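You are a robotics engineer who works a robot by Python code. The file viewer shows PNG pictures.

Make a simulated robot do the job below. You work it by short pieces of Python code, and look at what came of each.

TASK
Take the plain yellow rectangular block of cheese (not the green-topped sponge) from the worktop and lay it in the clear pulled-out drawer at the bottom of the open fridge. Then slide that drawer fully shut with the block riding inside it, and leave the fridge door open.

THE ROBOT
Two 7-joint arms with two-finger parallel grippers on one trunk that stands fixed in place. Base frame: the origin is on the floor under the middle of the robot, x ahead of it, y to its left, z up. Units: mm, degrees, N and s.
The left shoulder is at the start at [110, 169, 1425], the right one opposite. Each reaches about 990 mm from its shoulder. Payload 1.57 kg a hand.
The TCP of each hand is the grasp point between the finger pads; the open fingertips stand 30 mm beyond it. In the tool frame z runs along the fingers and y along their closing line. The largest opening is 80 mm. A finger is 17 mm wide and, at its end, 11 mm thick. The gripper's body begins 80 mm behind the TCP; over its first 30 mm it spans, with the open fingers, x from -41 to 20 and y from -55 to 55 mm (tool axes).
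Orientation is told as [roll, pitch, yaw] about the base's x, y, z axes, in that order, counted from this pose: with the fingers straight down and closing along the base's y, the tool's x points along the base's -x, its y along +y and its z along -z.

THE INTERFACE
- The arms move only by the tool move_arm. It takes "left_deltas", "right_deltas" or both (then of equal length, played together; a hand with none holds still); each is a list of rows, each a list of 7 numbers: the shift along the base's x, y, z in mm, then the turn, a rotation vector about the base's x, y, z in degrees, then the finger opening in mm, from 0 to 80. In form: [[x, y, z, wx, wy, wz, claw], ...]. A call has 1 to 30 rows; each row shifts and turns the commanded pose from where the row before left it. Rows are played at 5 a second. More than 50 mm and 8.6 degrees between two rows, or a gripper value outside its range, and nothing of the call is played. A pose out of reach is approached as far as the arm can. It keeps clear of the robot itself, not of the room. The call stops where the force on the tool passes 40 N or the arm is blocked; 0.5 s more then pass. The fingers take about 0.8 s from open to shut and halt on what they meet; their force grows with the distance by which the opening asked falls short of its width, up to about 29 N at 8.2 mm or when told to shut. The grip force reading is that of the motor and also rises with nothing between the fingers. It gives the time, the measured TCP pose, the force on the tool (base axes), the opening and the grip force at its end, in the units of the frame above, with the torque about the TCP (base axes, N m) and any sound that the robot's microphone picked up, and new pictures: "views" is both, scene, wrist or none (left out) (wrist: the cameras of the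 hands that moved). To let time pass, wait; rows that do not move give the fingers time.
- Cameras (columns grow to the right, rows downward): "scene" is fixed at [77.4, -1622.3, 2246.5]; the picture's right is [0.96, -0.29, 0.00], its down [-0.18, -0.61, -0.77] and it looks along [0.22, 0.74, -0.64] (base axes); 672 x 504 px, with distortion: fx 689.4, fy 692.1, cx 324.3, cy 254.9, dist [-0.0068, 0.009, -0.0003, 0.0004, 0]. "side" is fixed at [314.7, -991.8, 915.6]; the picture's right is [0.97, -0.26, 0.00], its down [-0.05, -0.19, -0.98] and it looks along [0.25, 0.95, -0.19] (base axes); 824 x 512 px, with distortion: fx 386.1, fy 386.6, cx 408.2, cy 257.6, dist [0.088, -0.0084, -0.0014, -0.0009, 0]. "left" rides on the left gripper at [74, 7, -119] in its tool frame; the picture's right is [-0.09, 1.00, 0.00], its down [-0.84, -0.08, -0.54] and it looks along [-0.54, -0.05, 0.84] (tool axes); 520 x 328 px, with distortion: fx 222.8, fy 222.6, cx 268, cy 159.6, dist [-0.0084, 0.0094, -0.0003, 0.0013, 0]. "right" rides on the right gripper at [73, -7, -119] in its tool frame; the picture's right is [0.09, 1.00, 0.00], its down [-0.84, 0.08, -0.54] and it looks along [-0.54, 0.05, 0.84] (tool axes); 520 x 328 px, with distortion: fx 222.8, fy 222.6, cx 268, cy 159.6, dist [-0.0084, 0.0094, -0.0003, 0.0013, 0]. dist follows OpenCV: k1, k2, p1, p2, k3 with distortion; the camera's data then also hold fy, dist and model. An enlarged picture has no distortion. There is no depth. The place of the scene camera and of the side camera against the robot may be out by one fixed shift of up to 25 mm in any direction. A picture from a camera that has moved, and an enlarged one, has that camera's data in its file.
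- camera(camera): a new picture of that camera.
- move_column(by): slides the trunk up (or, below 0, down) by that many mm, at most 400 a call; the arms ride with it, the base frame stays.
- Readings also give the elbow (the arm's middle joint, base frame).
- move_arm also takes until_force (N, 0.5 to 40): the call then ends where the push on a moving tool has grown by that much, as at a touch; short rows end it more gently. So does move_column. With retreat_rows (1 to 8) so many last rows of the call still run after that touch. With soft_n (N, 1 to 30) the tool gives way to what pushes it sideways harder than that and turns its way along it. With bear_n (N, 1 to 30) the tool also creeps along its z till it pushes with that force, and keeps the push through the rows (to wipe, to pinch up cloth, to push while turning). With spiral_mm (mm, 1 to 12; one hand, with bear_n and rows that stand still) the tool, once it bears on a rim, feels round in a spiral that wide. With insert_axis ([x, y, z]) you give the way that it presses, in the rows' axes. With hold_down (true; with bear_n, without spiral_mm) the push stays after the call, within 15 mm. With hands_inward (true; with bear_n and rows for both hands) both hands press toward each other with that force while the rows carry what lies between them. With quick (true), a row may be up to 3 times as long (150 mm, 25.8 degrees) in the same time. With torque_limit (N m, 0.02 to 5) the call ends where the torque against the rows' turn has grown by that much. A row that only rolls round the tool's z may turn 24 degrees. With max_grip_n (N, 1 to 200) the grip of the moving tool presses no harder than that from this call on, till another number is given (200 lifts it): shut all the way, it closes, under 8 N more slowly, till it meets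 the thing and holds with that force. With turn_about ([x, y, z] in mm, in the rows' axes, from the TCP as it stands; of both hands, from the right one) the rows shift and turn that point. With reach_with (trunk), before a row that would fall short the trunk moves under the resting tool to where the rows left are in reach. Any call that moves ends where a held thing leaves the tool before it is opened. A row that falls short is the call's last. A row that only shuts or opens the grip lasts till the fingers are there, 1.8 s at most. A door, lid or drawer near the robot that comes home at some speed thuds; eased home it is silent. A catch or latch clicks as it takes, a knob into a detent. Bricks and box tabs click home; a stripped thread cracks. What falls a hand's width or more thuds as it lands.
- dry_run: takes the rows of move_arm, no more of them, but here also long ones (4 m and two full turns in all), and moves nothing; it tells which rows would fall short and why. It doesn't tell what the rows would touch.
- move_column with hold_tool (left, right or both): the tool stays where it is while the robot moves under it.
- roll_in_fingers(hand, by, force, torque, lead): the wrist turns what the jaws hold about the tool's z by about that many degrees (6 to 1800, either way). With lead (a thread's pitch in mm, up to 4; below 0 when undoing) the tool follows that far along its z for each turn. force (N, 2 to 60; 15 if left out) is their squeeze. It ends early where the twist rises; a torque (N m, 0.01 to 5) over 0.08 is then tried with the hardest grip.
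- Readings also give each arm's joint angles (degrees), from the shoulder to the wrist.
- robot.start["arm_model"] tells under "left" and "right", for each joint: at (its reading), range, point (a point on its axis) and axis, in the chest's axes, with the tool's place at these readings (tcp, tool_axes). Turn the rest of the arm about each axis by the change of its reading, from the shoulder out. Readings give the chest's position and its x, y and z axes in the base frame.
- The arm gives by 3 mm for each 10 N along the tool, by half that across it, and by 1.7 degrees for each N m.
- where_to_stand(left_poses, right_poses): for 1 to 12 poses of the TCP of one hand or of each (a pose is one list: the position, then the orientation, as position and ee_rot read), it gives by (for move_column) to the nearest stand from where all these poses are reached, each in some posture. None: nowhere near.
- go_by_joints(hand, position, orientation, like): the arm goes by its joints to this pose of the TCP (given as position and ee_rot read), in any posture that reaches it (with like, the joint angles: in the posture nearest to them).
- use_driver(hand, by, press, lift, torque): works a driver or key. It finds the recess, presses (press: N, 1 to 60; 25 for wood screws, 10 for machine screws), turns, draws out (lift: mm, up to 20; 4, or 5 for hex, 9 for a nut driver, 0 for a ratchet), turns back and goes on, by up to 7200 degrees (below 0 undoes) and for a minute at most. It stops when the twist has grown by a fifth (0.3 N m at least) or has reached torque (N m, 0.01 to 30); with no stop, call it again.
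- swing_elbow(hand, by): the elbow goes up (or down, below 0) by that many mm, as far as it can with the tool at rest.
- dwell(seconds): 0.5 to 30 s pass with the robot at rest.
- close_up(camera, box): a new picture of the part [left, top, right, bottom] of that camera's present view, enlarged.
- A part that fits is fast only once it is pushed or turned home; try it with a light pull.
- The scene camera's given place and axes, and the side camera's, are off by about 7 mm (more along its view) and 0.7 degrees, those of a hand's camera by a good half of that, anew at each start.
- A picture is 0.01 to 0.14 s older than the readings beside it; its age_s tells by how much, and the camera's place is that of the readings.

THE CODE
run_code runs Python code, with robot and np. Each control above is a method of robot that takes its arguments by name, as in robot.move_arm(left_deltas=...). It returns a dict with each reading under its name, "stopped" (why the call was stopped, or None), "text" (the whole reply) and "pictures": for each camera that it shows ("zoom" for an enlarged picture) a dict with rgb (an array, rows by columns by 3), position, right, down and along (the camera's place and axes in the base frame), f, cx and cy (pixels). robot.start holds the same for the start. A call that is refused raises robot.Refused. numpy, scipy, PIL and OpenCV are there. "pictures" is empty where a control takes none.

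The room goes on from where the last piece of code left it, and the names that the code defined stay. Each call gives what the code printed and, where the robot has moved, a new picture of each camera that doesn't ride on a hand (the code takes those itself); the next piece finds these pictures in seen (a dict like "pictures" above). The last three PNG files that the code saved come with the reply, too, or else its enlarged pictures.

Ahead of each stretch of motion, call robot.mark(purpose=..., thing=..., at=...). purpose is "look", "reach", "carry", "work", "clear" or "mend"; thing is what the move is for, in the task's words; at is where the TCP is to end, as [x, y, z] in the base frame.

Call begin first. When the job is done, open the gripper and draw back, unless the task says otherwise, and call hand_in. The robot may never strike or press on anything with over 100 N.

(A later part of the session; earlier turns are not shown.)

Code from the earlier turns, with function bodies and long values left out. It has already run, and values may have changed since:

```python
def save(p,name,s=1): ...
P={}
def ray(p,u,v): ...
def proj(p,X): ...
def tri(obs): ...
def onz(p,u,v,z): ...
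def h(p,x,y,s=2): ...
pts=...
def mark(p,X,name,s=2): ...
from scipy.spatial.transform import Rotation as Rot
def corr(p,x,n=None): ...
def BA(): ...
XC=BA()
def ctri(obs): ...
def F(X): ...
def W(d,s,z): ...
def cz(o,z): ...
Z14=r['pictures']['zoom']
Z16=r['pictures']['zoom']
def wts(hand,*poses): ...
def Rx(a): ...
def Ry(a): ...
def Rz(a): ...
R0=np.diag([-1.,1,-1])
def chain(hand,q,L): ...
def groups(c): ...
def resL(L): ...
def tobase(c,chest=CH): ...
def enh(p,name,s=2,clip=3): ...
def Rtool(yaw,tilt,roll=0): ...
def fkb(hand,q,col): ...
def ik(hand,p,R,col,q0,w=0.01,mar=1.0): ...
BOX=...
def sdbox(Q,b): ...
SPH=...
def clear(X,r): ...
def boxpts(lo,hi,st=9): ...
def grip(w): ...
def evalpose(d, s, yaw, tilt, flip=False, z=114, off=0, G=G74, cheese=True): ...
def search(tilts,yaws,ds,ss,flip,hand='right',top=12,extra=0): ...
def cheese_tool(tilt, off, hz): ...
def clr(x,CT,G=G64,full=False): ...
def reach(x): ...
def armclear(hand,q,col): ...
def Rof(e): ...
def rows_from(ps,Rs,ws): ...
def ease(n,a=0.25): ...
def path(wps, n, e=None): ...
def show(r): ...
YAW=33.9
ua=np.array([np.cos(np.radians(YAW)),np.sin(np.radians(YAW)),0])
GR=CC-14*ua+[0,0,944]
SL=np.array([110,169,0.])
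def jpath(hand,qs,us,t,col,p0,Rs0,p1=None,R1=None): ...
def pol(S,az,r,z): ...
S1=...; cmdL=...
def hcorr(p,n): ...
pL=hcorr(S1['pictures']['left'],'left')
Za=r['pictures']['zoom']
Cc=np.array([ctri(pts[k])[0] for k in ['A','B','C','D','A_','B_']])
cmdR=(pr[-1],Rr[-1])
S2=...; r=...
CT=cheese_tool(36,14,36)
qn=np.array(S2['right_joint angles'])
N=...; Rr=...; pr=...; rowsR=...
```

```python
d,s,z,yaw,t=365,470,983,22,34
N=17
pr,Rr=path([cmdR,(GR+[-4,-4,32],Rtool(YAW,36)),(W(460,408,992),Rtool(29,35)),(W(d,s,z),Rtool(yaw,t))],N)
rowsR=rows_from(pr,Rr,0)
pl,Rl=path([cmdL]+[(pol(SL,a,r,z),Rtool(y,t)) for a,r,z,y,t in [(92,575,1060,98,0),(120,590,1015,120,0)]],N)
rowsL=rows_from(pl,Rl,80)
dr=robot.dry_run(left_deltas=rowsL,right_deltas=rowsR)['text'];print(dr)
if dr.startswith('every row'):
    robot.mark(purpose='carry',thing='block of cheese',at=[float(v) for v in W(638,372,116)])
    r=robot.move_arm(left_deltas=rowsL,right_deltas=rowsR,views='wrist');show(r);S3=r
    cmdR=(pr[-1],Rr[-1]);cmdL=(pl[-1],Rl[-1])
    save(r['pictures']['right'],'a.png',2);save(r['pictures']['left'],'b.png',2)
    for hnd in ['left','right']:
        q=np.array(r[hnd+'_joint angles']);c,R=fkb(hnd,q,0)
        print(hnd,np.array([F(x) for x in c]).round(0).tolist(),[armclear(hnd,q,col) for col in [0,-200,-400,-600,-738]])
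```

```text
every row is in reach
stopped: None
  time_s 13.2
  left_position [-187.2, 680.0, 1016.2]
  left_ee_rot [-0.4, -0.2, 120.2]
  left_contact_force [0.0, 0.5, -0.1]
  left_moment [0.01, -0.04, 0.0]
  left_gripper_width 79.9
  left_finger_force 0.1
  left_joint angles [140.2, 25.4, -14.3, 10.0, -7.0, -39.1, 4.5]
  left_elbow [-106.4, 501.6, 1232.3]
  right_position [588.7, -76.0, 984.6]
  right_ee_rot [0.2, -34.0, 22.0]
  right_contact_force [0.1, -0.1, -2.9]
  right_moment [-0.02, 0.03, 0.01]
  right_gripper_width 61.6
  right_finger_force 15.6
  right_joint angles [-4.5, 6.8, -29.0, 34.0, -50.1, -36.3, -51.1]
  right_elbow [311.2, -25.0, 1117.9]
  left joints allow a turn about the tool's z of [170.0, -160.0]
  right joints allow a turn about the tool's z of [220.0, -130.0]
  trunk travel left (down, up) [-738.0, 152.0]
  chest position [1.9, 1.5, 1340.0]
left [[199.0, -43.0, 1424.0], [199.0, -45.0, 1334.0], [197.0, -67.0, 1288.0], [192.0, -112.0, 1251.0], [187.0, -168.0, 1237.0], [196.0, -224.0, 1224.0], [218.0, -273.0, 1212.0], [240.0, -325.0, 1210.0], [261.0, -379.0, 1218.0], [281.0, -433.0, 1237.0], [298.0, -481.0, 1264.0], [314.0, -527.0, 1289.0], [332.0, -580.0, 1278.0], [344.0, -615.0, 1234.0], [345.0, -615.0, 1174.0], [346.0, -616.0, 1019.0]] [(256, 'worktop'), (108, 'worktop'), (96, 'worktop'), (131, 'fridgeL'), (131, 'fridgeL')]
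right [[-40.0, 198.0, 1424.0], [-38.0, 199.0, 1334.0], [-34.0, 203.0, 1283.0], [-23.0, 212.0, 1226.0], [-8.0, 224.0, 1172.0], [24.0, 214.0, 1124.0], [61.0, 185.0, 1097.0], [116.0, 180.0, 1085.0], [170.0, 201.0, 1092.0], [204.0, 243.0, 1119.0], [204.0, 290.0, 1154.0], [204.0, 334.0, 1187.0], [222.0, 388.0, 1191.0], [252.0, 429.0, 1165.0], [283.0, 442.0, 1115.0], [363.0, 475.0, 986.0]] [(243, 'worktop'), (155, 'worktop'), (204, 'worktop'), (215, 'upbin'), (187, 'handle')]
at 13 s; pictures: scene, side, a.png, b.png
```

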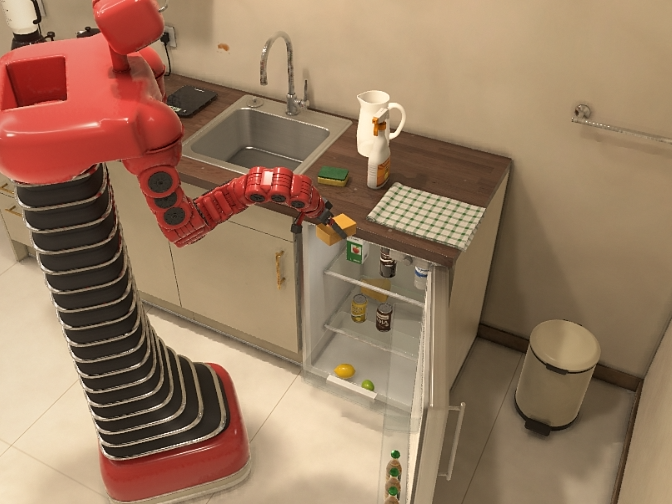

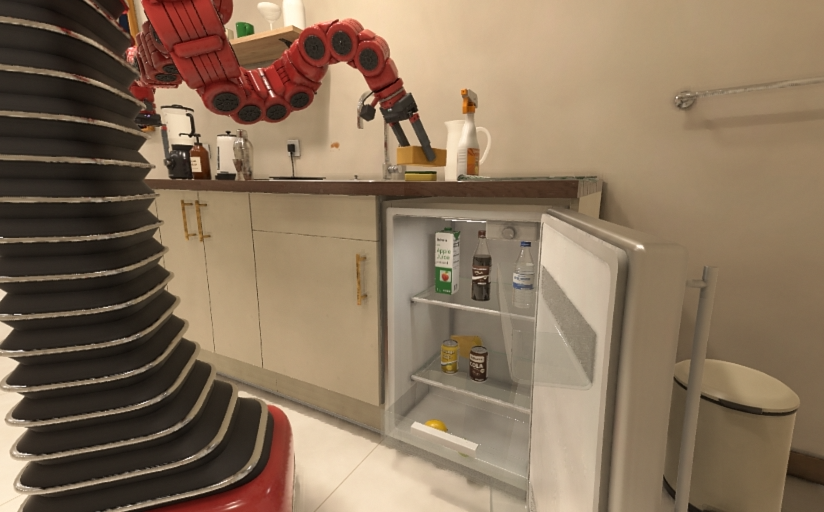

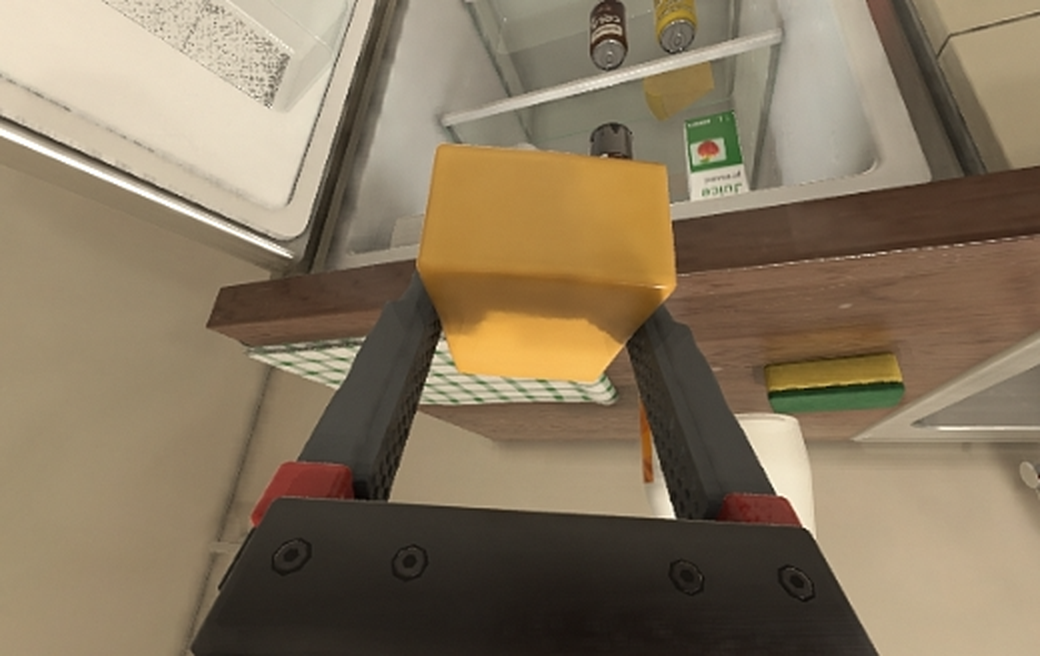

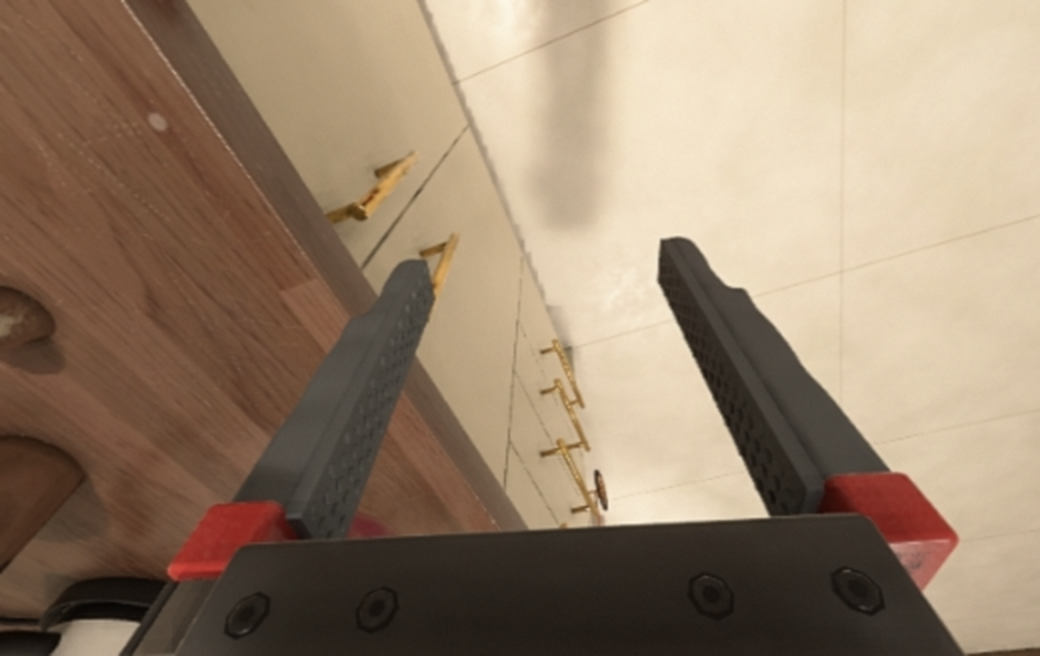

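```python
r=robot.move_column(by=-400);show(r);S4=r
cmdR=(cmdR[0]+[0,0,-400],cmdR[1])
pR=robot.camera(camera='right')['pictures']['right'];save(pR,'a.png',2);PR4=pR
r=robot.close_up(camera='right',box=[200,0,440,130]);Zc=r['pictures']['zoom'];save(Zc,'b.png',2.4)
```

```text
stopped: None
  time_s 18.9
  left_position [-187.1, 679.6, 614.2]
  left_ee_rot [-0.3, -0.2, 120.2]
  left_contact_force [0.4, -0.4, 0.7]
  left_moment [0.0, -0.01, -0.01]
  left_gripper_width 79.9
  left_finger_force 0.1
  left_joint angles [139.3, 25.2, -13.7, 10.2, -7.1, -39.2, 4.2]
  left_elbow [-105.4, 506.6, 834.6]
  right_position [589.1, -77.8, 585.5]
  right_ee_rot [0.2, -34.0, 22.0]
  right_contact_force [0.4, -0.9, -3.8]
  right_moment [0.01, 0.05, 0.02]
  right_gripper_width 61.7
  right_finger_force 14.8
  right_joint angles [-4.2, 6.8, -29.7, 33.9, -50.9, -36.0, -51.6]
  right_elbow [312.5, -26.1, 721.2]
  trunk travel left (down, up) [-338.0, 552.0]
  chest position [0.8, 1.6, 941.6]
at 19 s; pictures: scene, side, a.png, b.png
```

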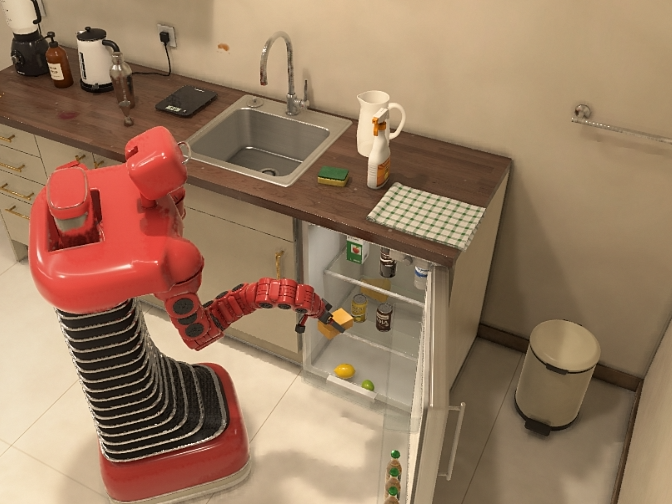

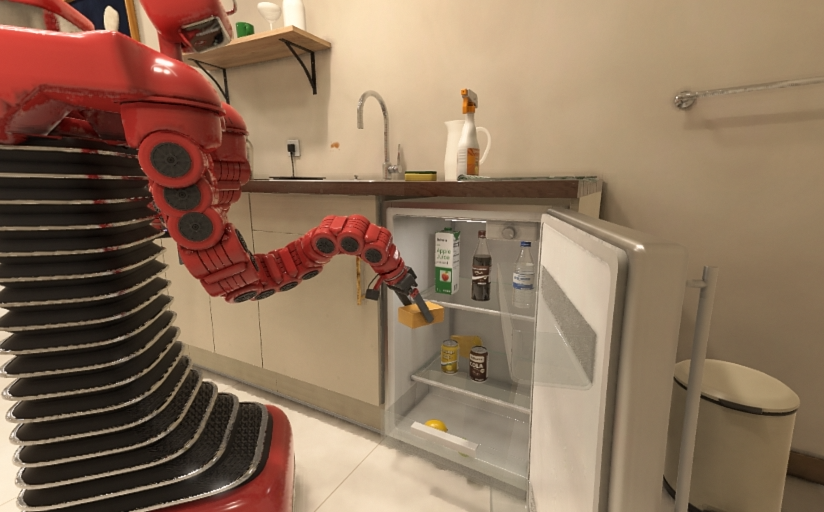

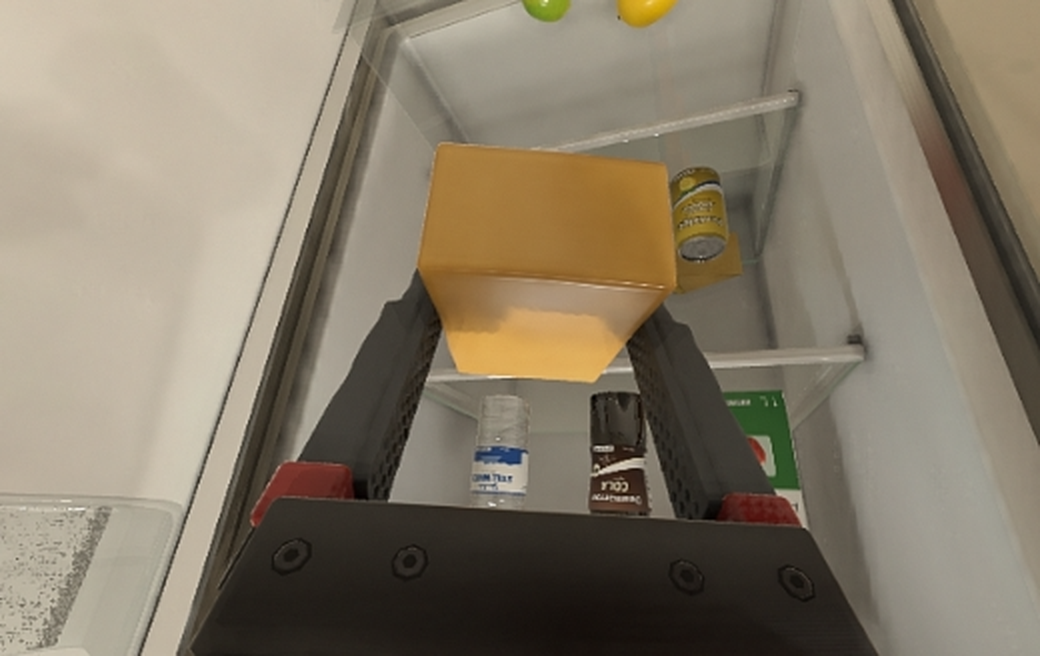

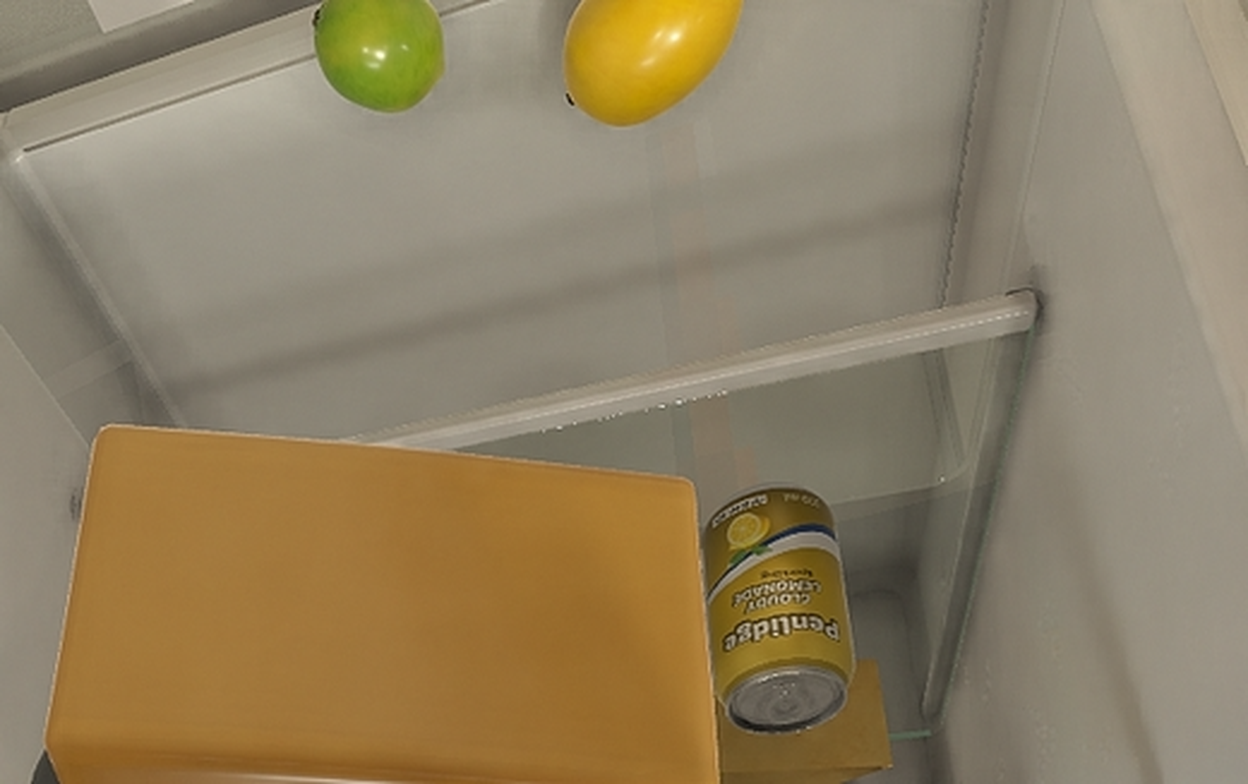

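```python
pc=hcorr(Zc,'right')
print('stem',F(tri([h(pc,570,99,2.4),(corr(Z16,XC),*h(Z16,285,129)[1:]),(corr(Z14,XC),*h(Z14,243,77)[1:])])[0]),F(onz(*h(pc,570,99,2.4),110)),'shelf',F(onz(*h(pc,1030,310,2.4),209)))
tg=(515,385,600,42,30)
N=10
pr,Rr=path([cmdR,(W(*tg[:3]),Rtool(*tg[3:]))],N)
rowsR=rows_from(pr,Rr,0)
q,e=ik('right',pr[-1],Rr[-1],-400,np.array(S4['right_joint angles']));print(q.round(0),e,[armclear('right',q,c) for c in (-400,-550,-738)],[clr([tg[0],tg[1],tg[2]-c,*tg[3:]],CT,full=True) for c in (0,70,150,338)])
dr=robot.dry_run(right_deltas=rowsR)['text'];print(dr)
if dr.startswith('every row'):
    r=robot.move_arm(right_deltas=rowsR,views='wrist');show(r);S5=r;cmdR=(pr[-1],Rr[-1])
    q=np.array(r['right_joint angles']);print(fkb('right',q,-738)[0].round(0).tolist(),[armclear('right',q,c) for c in (-400,-550,-738)])
    save(r['pictures']['right'],'a.png',2)
```

```text
stem [579.8 465.8 109. ] [581.5 466.6 110. ] shelf [661.3 286.1 209. ]
[ -4.  12. -25.  24. -32. -36. -34.] 0.0029182327037963725 [(63, 'top'), (84, 'fridgeL'), (84, 'fridgeL')] [(np.float64(47.8), 'g_fridgeL'), (np.float64(47.8), 'g_fridgeL'), (np.float64(47.8), 'g_fridgeL'), (np.float64(36.4), 'c_front')]
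every row is in reach
stopped: None
  time_s 21.3
  left_position [-186.9, 679.6, 613.9]
  left_ee_rot [-0.3, -0.2, 120.2]
  left_contact_force [0.4, -0.7, 0.2]
  left_moment [0.01, 0.0, 0.01]
  left_gripper_width 79.9
  left_finger_force 0.0
  left_joint angles [139.4, 25.3, -13.8, 10.3, -7.1, -39.4, 4.2]
  left_elbow [-104.9, 502.0, 835.1]
  right_position [635.6, 89.6, 602.1]
  right_ee_rot [0.2, -29.8, 41.9]
  right_contact_force [1.4, 0.9, -3.4]
  right_moment [-0.04, 0.04, -0.01]
  right_gripper_width 61.7
  right_finger_force 15.2
  right_joint angles [1.3, 12.2, -29.1, 23.2, -38.0, -35.1, -35.9]
  right_elbow [362.0, -3.6, 743.8]
  right joints allow a turn about the tool's z of [200.0, -160.0]
  trunk travel left (down, up) [-338.0, 552.0]
  chest position [1.4, 1.3, 939.3]
[[111.0, -168.0, 686.0], [113.0, -168.0, 596.0], [124.0, -168.0, 546.0], [148.0, -169.0, 492.0], [182.0, -170.0, 446.0], [213.0, -142.0, 405.0], [231.0, -96.0, 382.0], [266.0, -53.0, 373.0], [314.0, -19.0, 381.0], [366.0, -3.0, 406.0], [412.0, -6.0, 441.0], [455.0, -9.0, 475.0], [512.0, -1.0, 480.0], [559.0, 15.0, 452.0], [581.0, 36.0, 400.0], [638.0, 87.0, 266.0]] [(62, 'top'), (86, 'fridgeL'), (86, 'fridgeL')]
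at 21 s; pictures: scene, side, a.png
```

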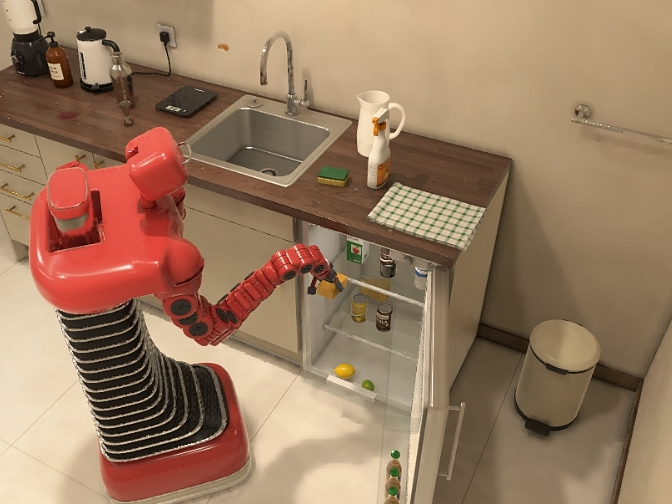

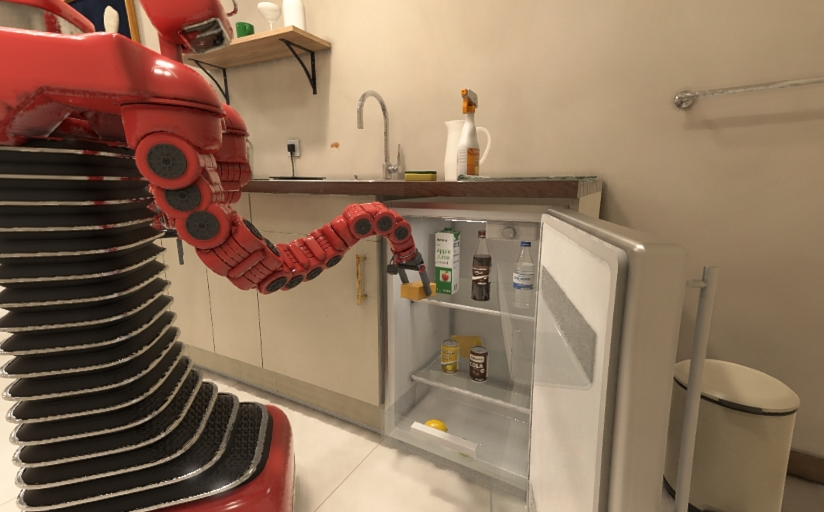

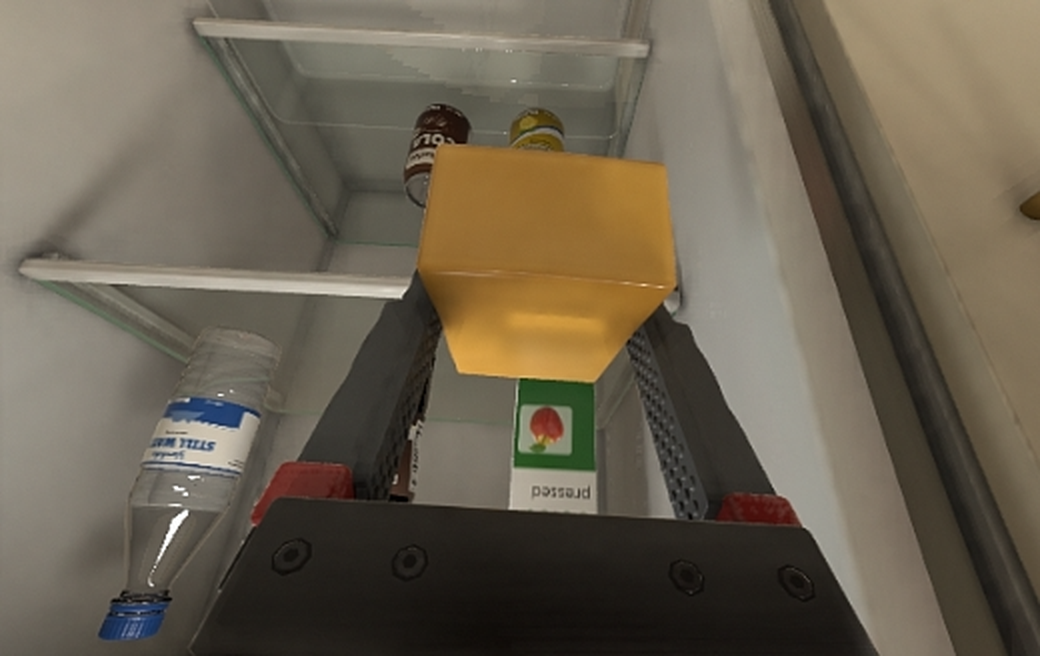

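```python
r=robot.move_column(by=-336);show(r);S6=r
cmdR=(cmdR[0]+[0,0,-336],cmdR[1])
pR=robot.camera(camera='right')['pictures']['right'];save(pR,'a.png',2);PR6=pR
r=robot.close_up(camera='side',box=[360,340,520,470]);Zd=r['pictures']['zoom'];save(Zd,'b.png',1.5)
r=robot.close_up(camera='scene',box=[280,310,400,410]);Ze=r['pictures']['zoom'];save(Ze,'c.png',1.5)
```

```text
stopped: None
  time_s 26.2
  left_position [-187.4, 678.3, 280.0]
  left_ee_rot [-0.3, -0.2, 120.2]
  left_contact_force [0.0, 1.1, 0.3]
  left_moment [0.05, 0.01, 0.0]
  left_gripper_width 79.9
  left_finger_force 0.1
  left_joint angles [139.6, 25.4, -13.9, 10.1, -6.9, -39.3, 4.3]
  left_elbow [-108.2, 505.2, 498.3]
  right_position [636.0, 89.1, 267.0]
  right_ee_rot [0.2, -29.8, 41.9]
  right_contact_force [0.3, 0.0, -3.1]
  right_moment [-0.02, 0.04, 0.0]
  right_gripper_width 61.7
  right_finger_force 15.4
  right_joint angles [1.7, 12.3, -29.4, 23.1, -38.4, -35.1, -35.9]
  right_elbow [361.0, -1.3, 407.7]
  trunk travel left (down, up) [-2.0, 888.0]
  chest position [0.6, 0.9, 602.1]
at 26 s; pictures: scene, side, a.png, b.png, c.png
```

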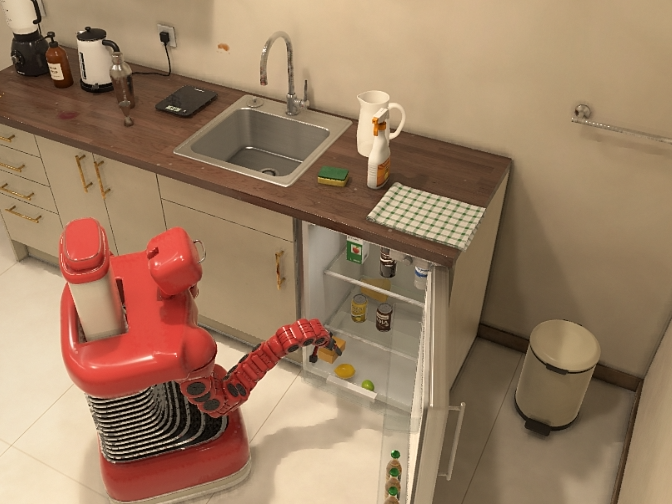

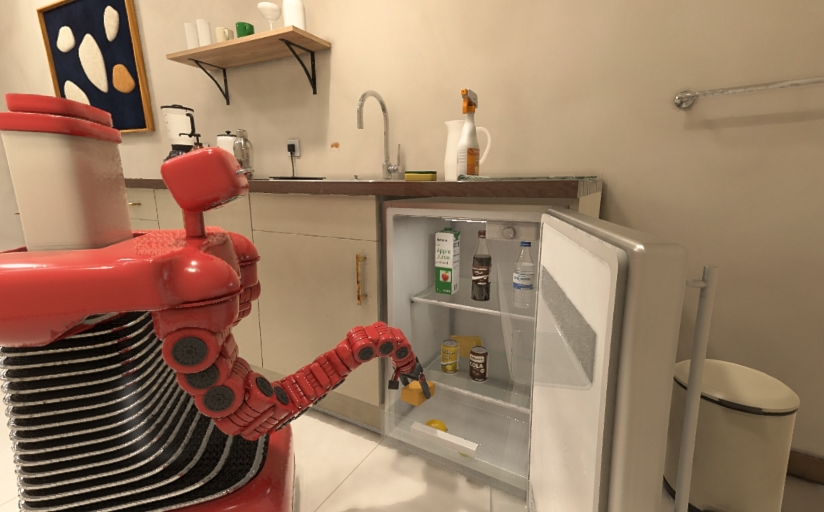

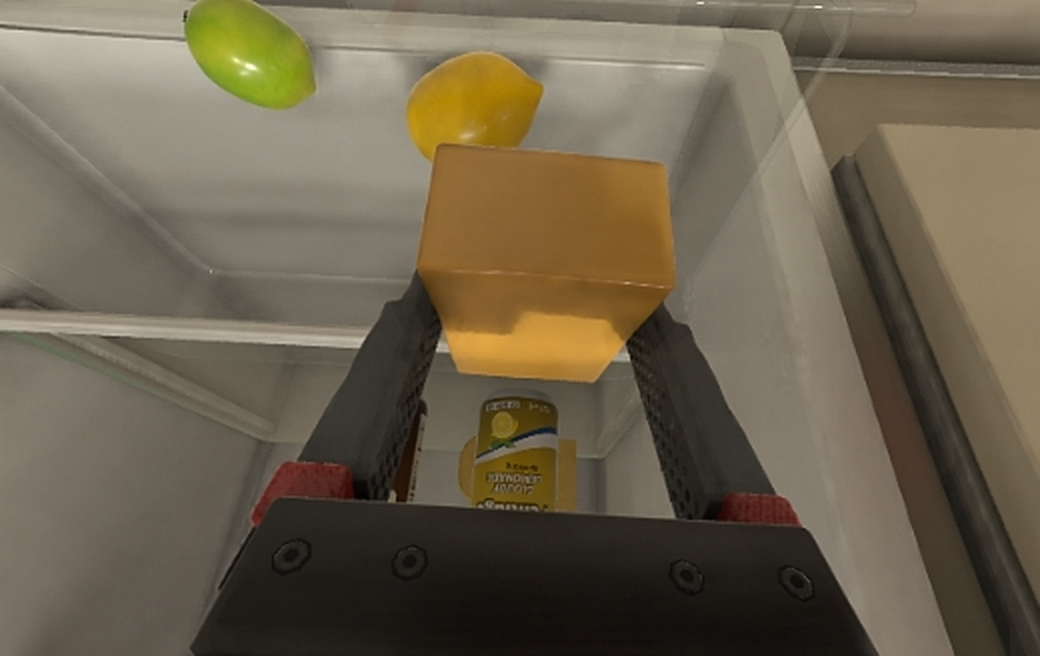

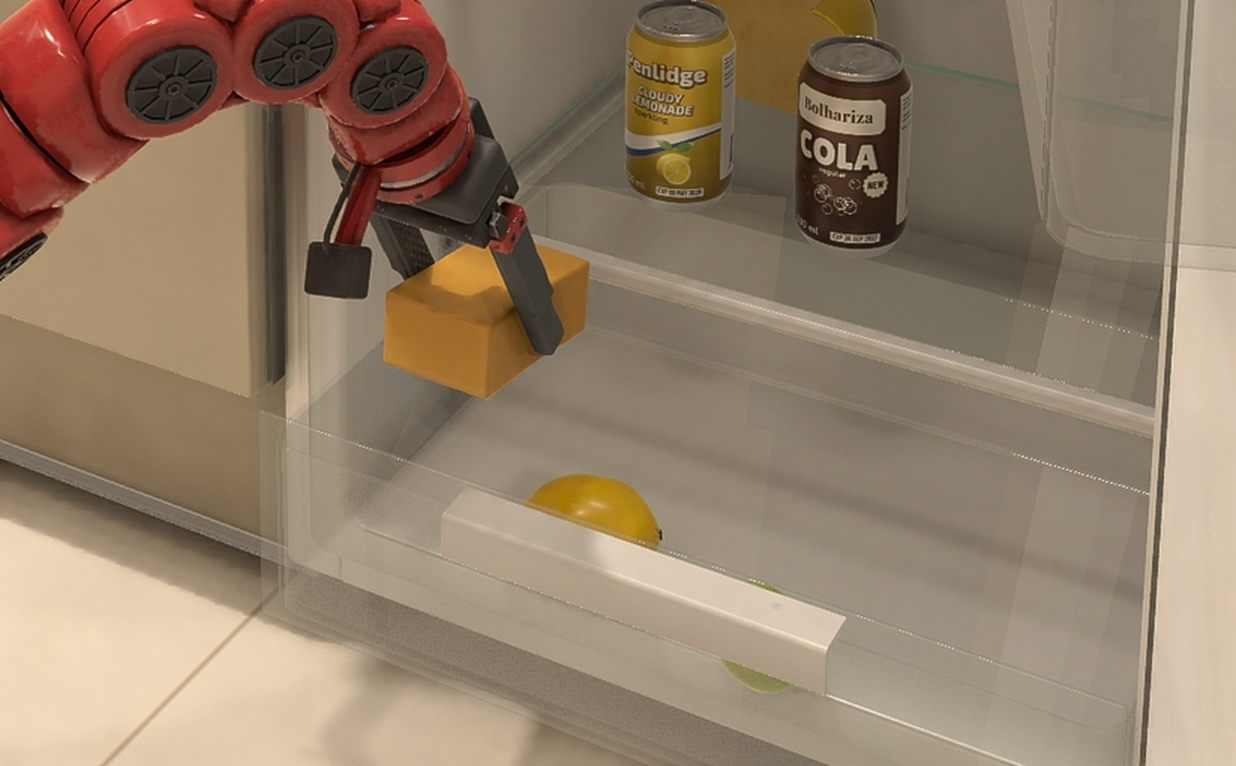

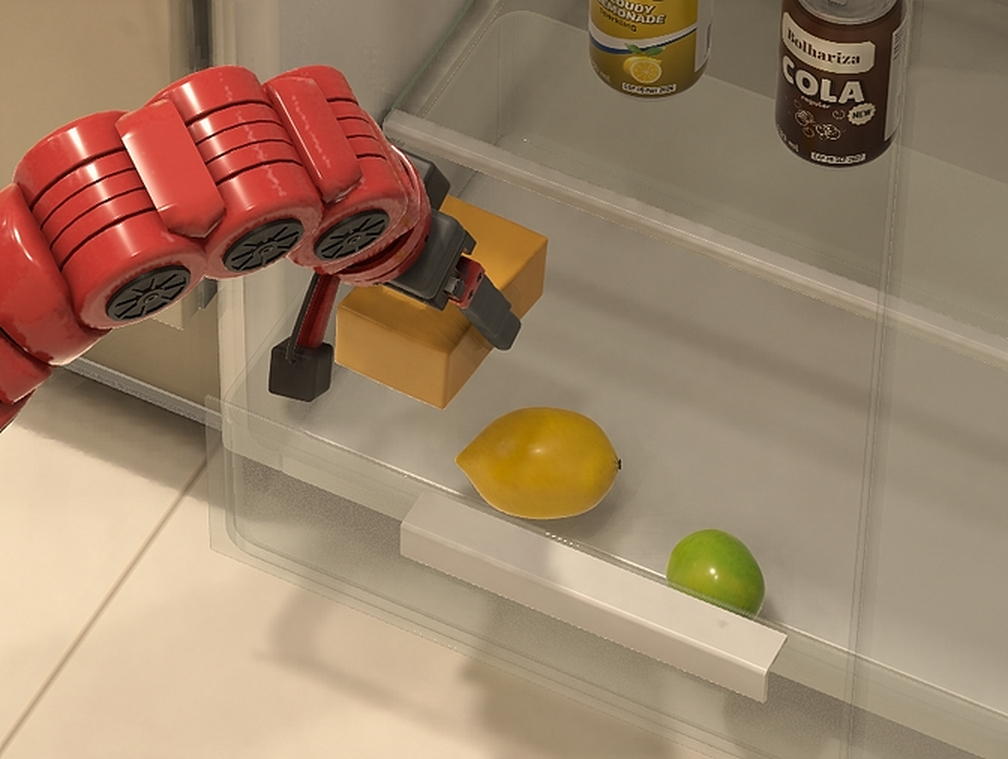

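```python
zd=corr(Zd,XC,'side');ze=corr(Ze,XC,'scene');p6=hcorr(PR6,'right')
pT=np.array(S6['right_position']);RT=Rof(S6['right_ee_rot'])
for nm,o in {'near right bottom':[h(zd,485,399,1.5),h(ze,443,409,1.5)],'near right top':[h(zd,488,323,1.5),h(ze,446,352,1.5)],'near left bottom':[h(zd,384,360,1.5),h(ze,336,364,1.5)],'far right top':[h(zd,590,262,1.5),h(ze,548,238,1.5)],'cam housing':[h(zd,338,270,1.5),h(ze,301,368,1.5)],'finger tip':[h(zd,549,351,1.5),h(ze,511,340,1.5)]}.items():
    X,e=tri(o);print(nm,F(X),e,'tool',((X-pT)@RT).round(1))
print('model corners',(np.array([[-52,-32,0],[-52,-32,40],[-52,32,0],[52,-32,40]])+[14,0,-36])@Rtool(0,36))
print('tip',F(tri([h(p6,542,88),h(ze,456,460,1.5)])[0]),tri([h(p6,542,88),h(ze,456,460,1.5)])[1])
print('left rim',F(onz(*h(p6,822,62),190)),F(onz(*h(p6,770,155),190)),'left floor',F(onz(*h(p6,722,50),80)))
print('front floor',F(onz(*h(p6,700,15),80)))
cage=[W(648,s,z) for s in (450,500,550) for z in (199,220)]+[W(560,432,110),W(541,388,110),W(535,542,105)]+[W(d,297,z) for d in (480,520,560,600) for z in (80,190)]
mark(p6,cage,'a.png',2.4);mark(zd,cage,'b.png',1.5)
```

```text
near right bottom [471.7 414.8 233. ] [0.4, 0.4] tool [ 52.3 -32.    9.1]
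near right top [472.7 415.8 275.1] [0.4, 0.4] tool [ 30.4 -32.8 -26.9]
near left bottom [469.5 355.7 238.1] [0.1, 0.1] tool [54.3 26.9  2.3]
far right top [579.1 420.2 258.6] [0.1, 0.1] tool [-53.7 -32.1  40.3]
cam housing [378.9 386.2 341.4] [0.1, 0.1] tool [  80.1   -7.7 -131.7]
finger tip [528.2 423.3 233. ] [1.4, 1.4] tool [  3.  -37.8  37.4]
model corners [[ 51.90291487 -32.           6.78877221]
 [ 28.39150478 -32.         -25.57190756]
 [ 51.90291487  32.           6.78877221]
 [-55.74626264 -32.          35.55775867]]
tip [543.1 387.8 108.5] [1.8, 1.8]
left rim [474.  297.8 190. ] [511.6 295.8 190. ] left floor [536.2 288.9  80. ]
front floor [518.8 307.5  80. ]
at 26 s; pictures: a.png, b.png
```

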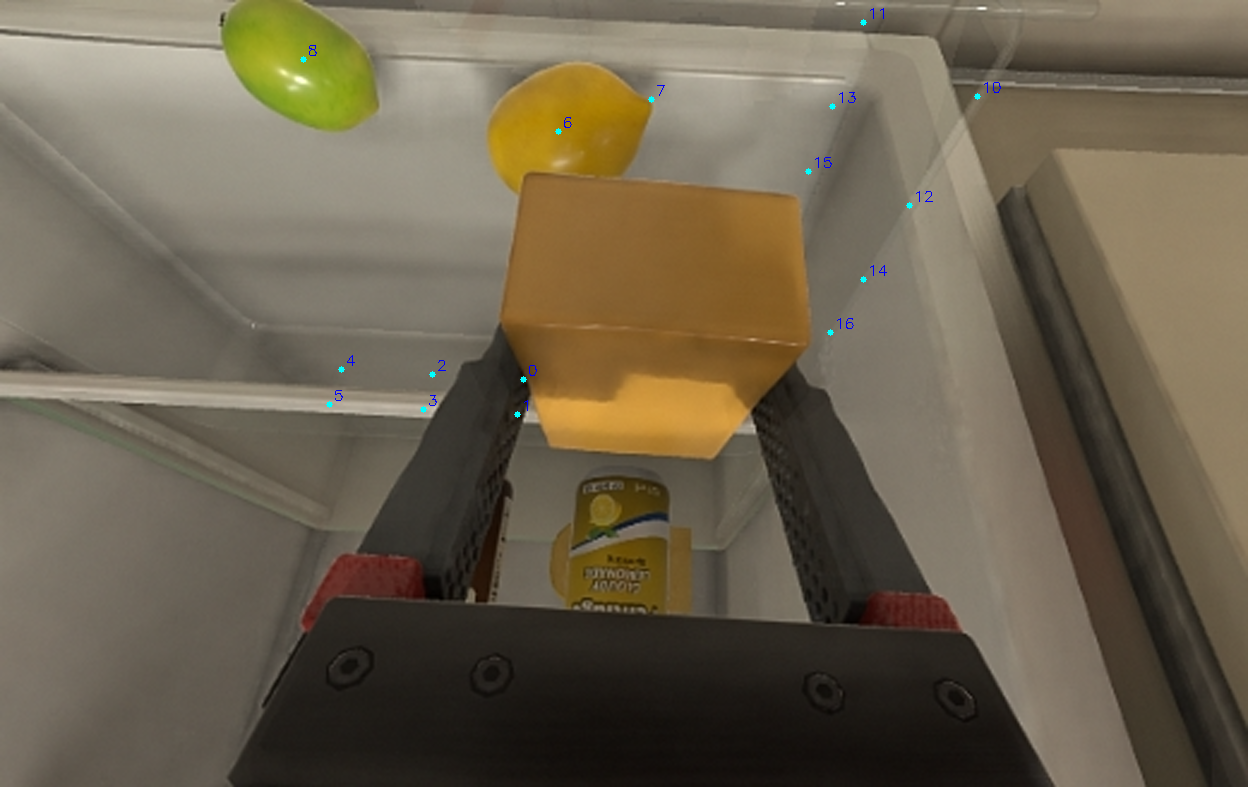

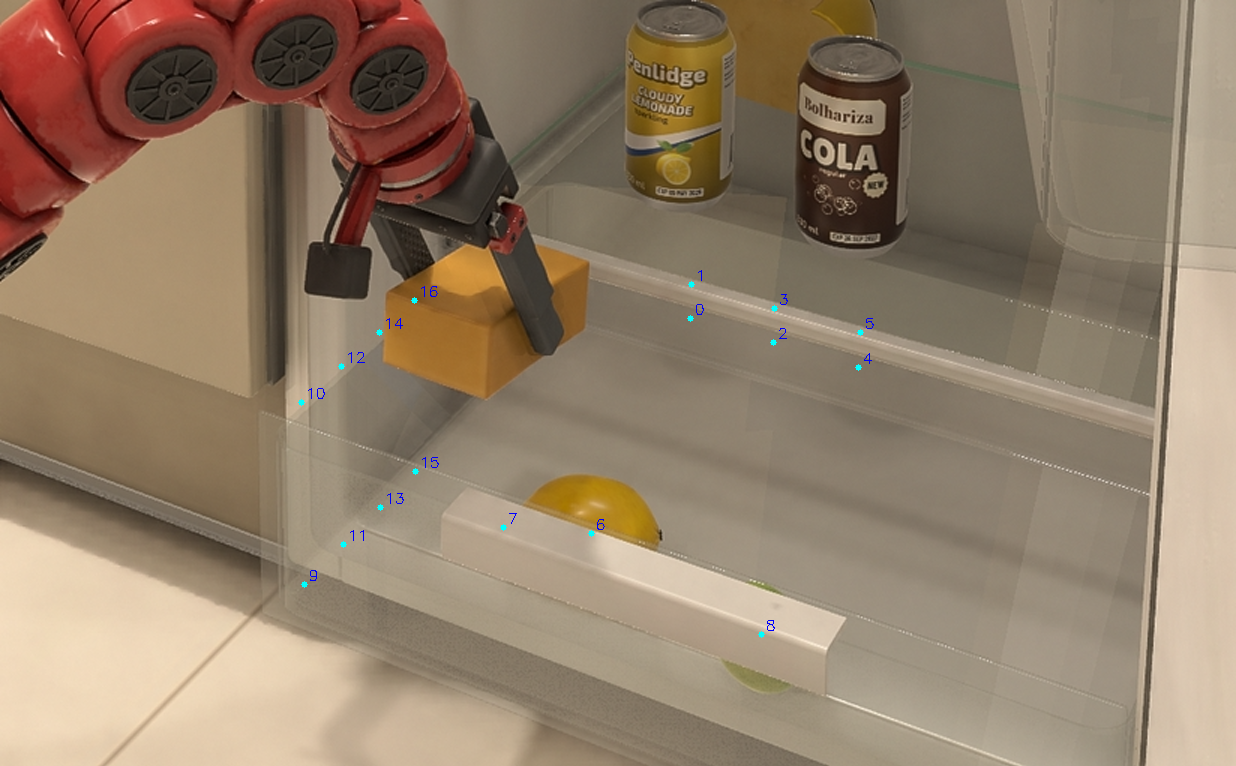

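```python
BOX['shelf']=([652,280,201],[1000,750,218]);SPH['tip']=([545,395,109],8)
WP=[(515,385,264,42,30),(547,377,228,44,25),(573,371,200,45,22),(598,368,184,45,23),(620,367,172,45,27),(636,368,156,45,34),(641,369,136,45,36),(642,369,116,45,36)]
def fp(w): return (W(*w[:3]),Rtool(*w[3:]))
def unf(p,R):
    e=Rot.from_matrix(R@R0.T).as_euler('xyz',degrees=True);return [*F(p),e[2],-e[1]]
pr,Rr=path([fp(w) for w in WP],24,np.linspace(0,1,25))
q=np.array(S6['right_joint angles'])
for p,R in zip(pr,Rr):
    x=unf(p,R);q,e=ik('right',p,R,-736,q)
    print(np.round(x).tolist(),clr(x,CT,full=True),clr(x,None,grip(76),full=True),round(reach(x)),q.round(0).tolist(),round(e,1),armclear('right',q,-736))
print(robot.dry_run(right_deltas=rows_from(pr,Rr,0))['text'])
```

```text
[515.0, 385.0, 264.0, 42.0, 30.0] (np.float64(38.2), 'c_front') (np.float64(45.0), 'g_fridgeL') 467 [1.0, 12.0, -29.0, 23.0, -39.0, -35.0, -36.0] 0.0 (84, 'fridgeL')
[521.0, 384.0, 258.0, 42.0, 29.0] (np.float64(35.7), 'c_front') (np.float64(43.3), 'g_fridgeL') 477 [1.0, 12.0, -28.0, 22.0, -36.0, -35.0, -34.0] 0.0 (78, 'fridgeL')
[526.0, 382.0, 251.0, 43.0, 28.0] (np.float64(34.8), 'c_front') (np.float64(40.6), 'g_fridgeL') 486 [2.0, 13.0, -28.0, 21.0, -34.0, -34.0, -32.0] 0.0 (73, 'fridgeL')
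[532.0, 381.0, 244.0, 43.0, 27.0] (np.float64(35.8), 'c_front') (np.float64(38.2), 'g_fridgeL') 496 [2.0, 13.0, -27.0, 20.0, -32.0, -34.0, -31.0] 0.0 (68, 'fridgeL')
[538.0, 379.0, 238.0, 44.0, 26.0] (np.float64(36.8), 'g_fridgeL') (np.float64(36.7), 'g_wallL') 505 [2.0, 14.0, -26.0, 20.0, -30.0, -34.0, -29.0] 0.0 (63, 'fridgeL')
[544.0, 378.0, 231.0, 44.0, 25.0] (np.float64(35.3), 'g_fridgeL') (np.float64(33.0), 'g_wallL') 515 [2.0, 15.0, -24.0, 19.0, -27.0, -33.0, -27.0] 0.0 (58, 'fridgeL')
[550.0, 376.0, 225.0, 44.0, 25.0] (np.float64(33.9), 'g_fridgeL') (np.float64(30.4), 'g_wallL') 524 [1.0, 15.0, -23.0, 18.0, -25.0, -33.0, -25.0] 0.0 (54, 'fridgeL')
[556.0, 375.0, 218.0, 44.0, 24.0] (np.float64(30.7), 'c_shelf') (np.float64(28.8), 'g_wallL') 534 [1.0, 16.0, -22.0, 17.0, -22.0, -32.0, -23.0] 0.0 (51, 'fridgeL')
[562.0, 373.0, 211.0, 45.0, 23.0] (np.float64(25.0), 'c_shelf') (np.float64(27.4), 'g_wallL') 544 [-0.0, 17.0, -21.0, 15.0, -19.0, -32.0, -21.0] 0.0 (48, 'fridgeL')
[568.0, 372.0, 204.0, 45.0, 22.0] (np.float64(20.6), 'c_shelf') (np.float64(25.7), 'g_wallL') 554 [-1.0, 17.0, -19.0, 14.0, -17.0, -31.0, -20.0] 0.0 (45, 'fridgeL')
[575.0, 371.0, 198.0, 45.0, 22.0] (np.float64(18.9), 'c_shelf') (np.float64(22.0), 'g_wallL') 562 [-3.0, 18.0, -18.0, 13.0, -15.0, -30.0, -18.0] 0.0 (43, 'fridgeL')
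[583.0, 370.0, 193.0, 45.0, 22.0] (np.float64(20.2), 'c_shelf') (np.float64(19.6), 'g_wallL') 569 [-4.0, 19.0, -17.0, 12.0, -12.0, -29.0, -17.0] 0.0 (41, 'fridgeL')
[591.0, 369.0, 188.0, 45.0, 23.0] (np.float64(22.9), 'c_shelf') (np.float64(18.6), 'g_wallL') 577 [-6.0, 19.0, -15.0, 11.0, -10.0, -28.0, -16.0] 0.0 (40, 'fridgeL')
[599.0, 368.0, 183.0, 45.0, 23.0] (np.float64(24.4), 'g_wallL') (np.float64(17.9), 'g_wallL') 583 [-8.0, 20.0, -14.0, 10.0, -7.0, -27.0, -16.0] 0.0 (38, 'fridgeL')
[607.0, 367.0, 179.0, 45.0, 24.0] (np.float64(22.0), 'c_lemon2') (np.float64(17.4), 'g_wallL') 588 [-9.0, 20.0, -13.0, 9.0, -6.0, -26.0, -16.0] 0.0 (36, 'fridgeL')
[614.0, 367.0, 176.0, 45.0, 26.0] (np.float64(20.3), 'c_lemon2') (np.float64(17.0), 'g_wallL') 591 [-11.0, 21.0, -12.0, 9.0, -4.0, -25.0, -16.0] 0.0 (35, 'fridgeL')
[620.0, 367.0, 172.0, 45.0, 27.0] (np.float64(19.1), 'c_lemon') (np.float64(17.0), 'g_wallL') 592 [-11.0, 21.0, -11.0, 9.0, -3.0, -24.0, -16.0] 0.0 (35, 'fridgeL')
[626.0, 367.0, 168.0, 45.0, 29.0] (np.float64(18.3), 'c_lemon') (np.float64(17.2), 'g_wallL') 592 [-12.0, 20.0, -11.0, 8.0, -2.0, -23.0, -17.0] 0.0 (36, 'fridgeL')
[630.0, 367.0, 164.0, 45.0, 31.0] (np.float64(18.7), 'c_lemon') (np.float64(17.4), 'g_wallL') 592 [-12.0, 20.0, -10.0, 9.0, -1.0, -22.0, -17.0] 0.0 (37, 'fridgeL')
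[634.0, 368.0, 160.0, 45.0, 33.0] (np.float64(19.5), 'c_lemon') (np.float64(17.7), 'g_wallL') 591 [-12.0, 20.0, -10.0, 8.0, -0.0, -21.0, -18.0] 0.0 (38, 'fridgeL')
[637.0, 368.0, 154.0, 45.0, 34.0] (np.float64(20.3), 'c_lemon') (np.float64(18.2), 'g_wallL') 593 [-13.0, 20.0, -10.0, 8.0, 1.0, -20.0, -19.0] 0.0 (39, 'fridgeL')
[640.0, 369.0, 145.0, 45.0, 36.0] (np.float64(18.1), 'g_wallL') (np.float64(17.9), 'g_wallL') 596 [-13.0, 20.0, -9.0, 8.0, 2.0, -19.0, -20.0] 0.0 (39, 'fridgeL')
[641.0, 369.0, 135.0, 45.0, 36.0] (np.float64(17.2), 'g_wallL') (np.float64(17.2), 'g_wallL') 600 [-15.0, 20.0, -8.0, 7.0, 4.0, -18.0, -21.0] 0.0 (40, 'fridgeL')
[642.0, 369.0, 126.0, 45.0, 36.0] (np.float64(17.2), 'g_wallL') (np.float64(17.2), 'g_wallL') 605 [-17.0, 20.0, -6.0, 5.0, 6.0, -16.0, -22.0] 0.0 (39, 'fridgeL')
[642.0, 369.0, 116.0, 45.0, 36.0] (np.float64(17.1), 'g_wallL') (np.float64(17.1), 'g_wallL') 609 [-19.0, 21.0, -5.0, 4.0, 9.0, -15.0, -23.0] 0.0 (39, 'fridgeL')
every row is in reach
at 26 s; pictures: scene, side
```

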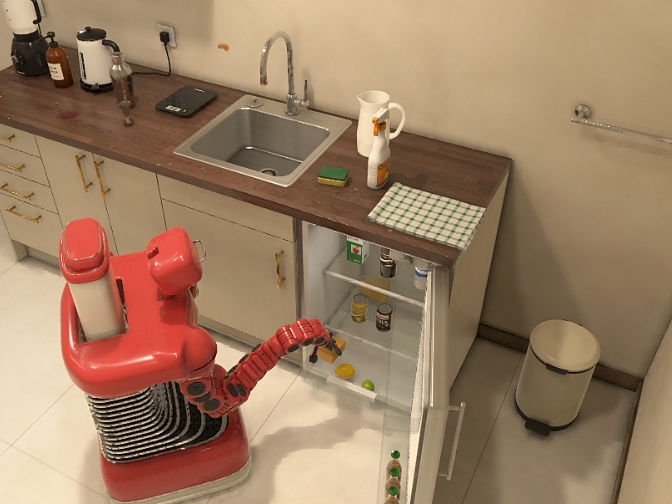

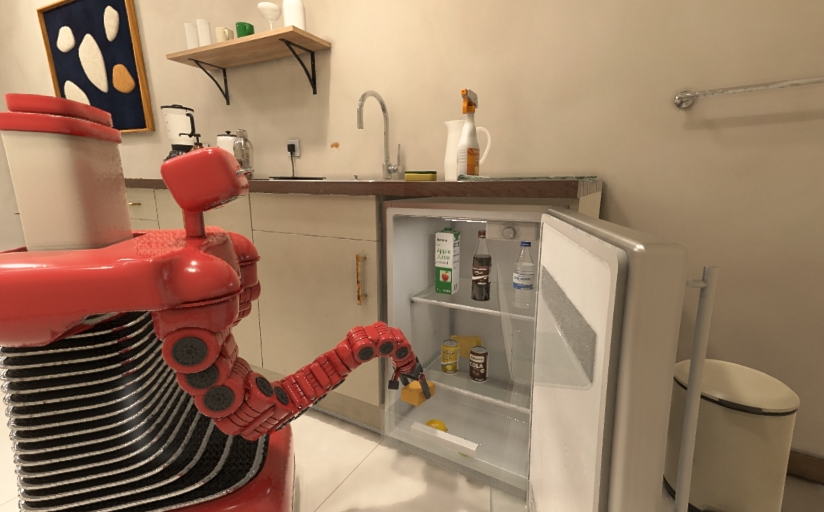

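```python
WP=[(545,377,226,44,25),(570,371,197,45,22),(598,368,182,45,23),(620,367,172,45,27),(636,368,156,45,34),(641,369,138,45,36)]
pr,Rr=path([cmdR]+[fp(w) for w in WP],24)
print(min(clr(unf(p,R),CT,full=True) for p,R in zip(pr,Rr)))
r=robot.move_arm(right_deltas=rows_from(pr,Rr,0),views='wrist');show(r);S7=r;cmdR=(pr[-1],Rr[-1]);print(F(r['right_position']))
save(r['pictures']['right'],'a.png',2)
r=robot.close_up(camera='side',box=[360,340,520,470]);Zd=r['pictures']['zoom'];save(Zd,'b.png',1.5)
r=robot.close_up(camera='scene',box=[280,310,400,410]);Ze=r['pictures']['zoom'];save(Ze,'c.png',1.5)
```

```text
(np.float64(17.2), 'g_wallL')
stopped: None
  time_s 31.6
  left_position [-187.5, 678.3, 279.5]
  left_ee_rot [-0.3, -0.2, 120.2]
  left_contact_force [0.7, 0.9, -0.3]
  left_moment [0.01, 0.03, -0.01]
  left_gripper_width 79.9
  left_finger_force 0.1
  left_joint angles [139.6, 25.4, -13.8, 10.1, -6.9, -39.3, 4.3]
  left_elbow [-104.8, 506.4, 497.8]
  right_position [712.5, 189.4, 140.4]
  right_ee_rot [0.2, -36.0, 45.0]
  right_contact_force [-0.6, -0.2, -3.0]
  right_moment [-0.01, 0.06, 0.02]
  right_gripper_width 61.7
  right_finger_force 15.4
  right_joint angles [-0.9, 22.8, -16.4, 1.3, -2.5, -14.0, -15.4]
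  right_elbow [455.7, -23.6, 400.5]
  right joints allow a turn about the tool's z of [190.0, -150.0]
  trunk travel left (down, up) [-2.0, 888.0]
  chest position [0.8, 1.0, 602.0]
[639.  367.7 140.4]
at 32 s; pictures: scene, side, a.png, b.png, c.png
```

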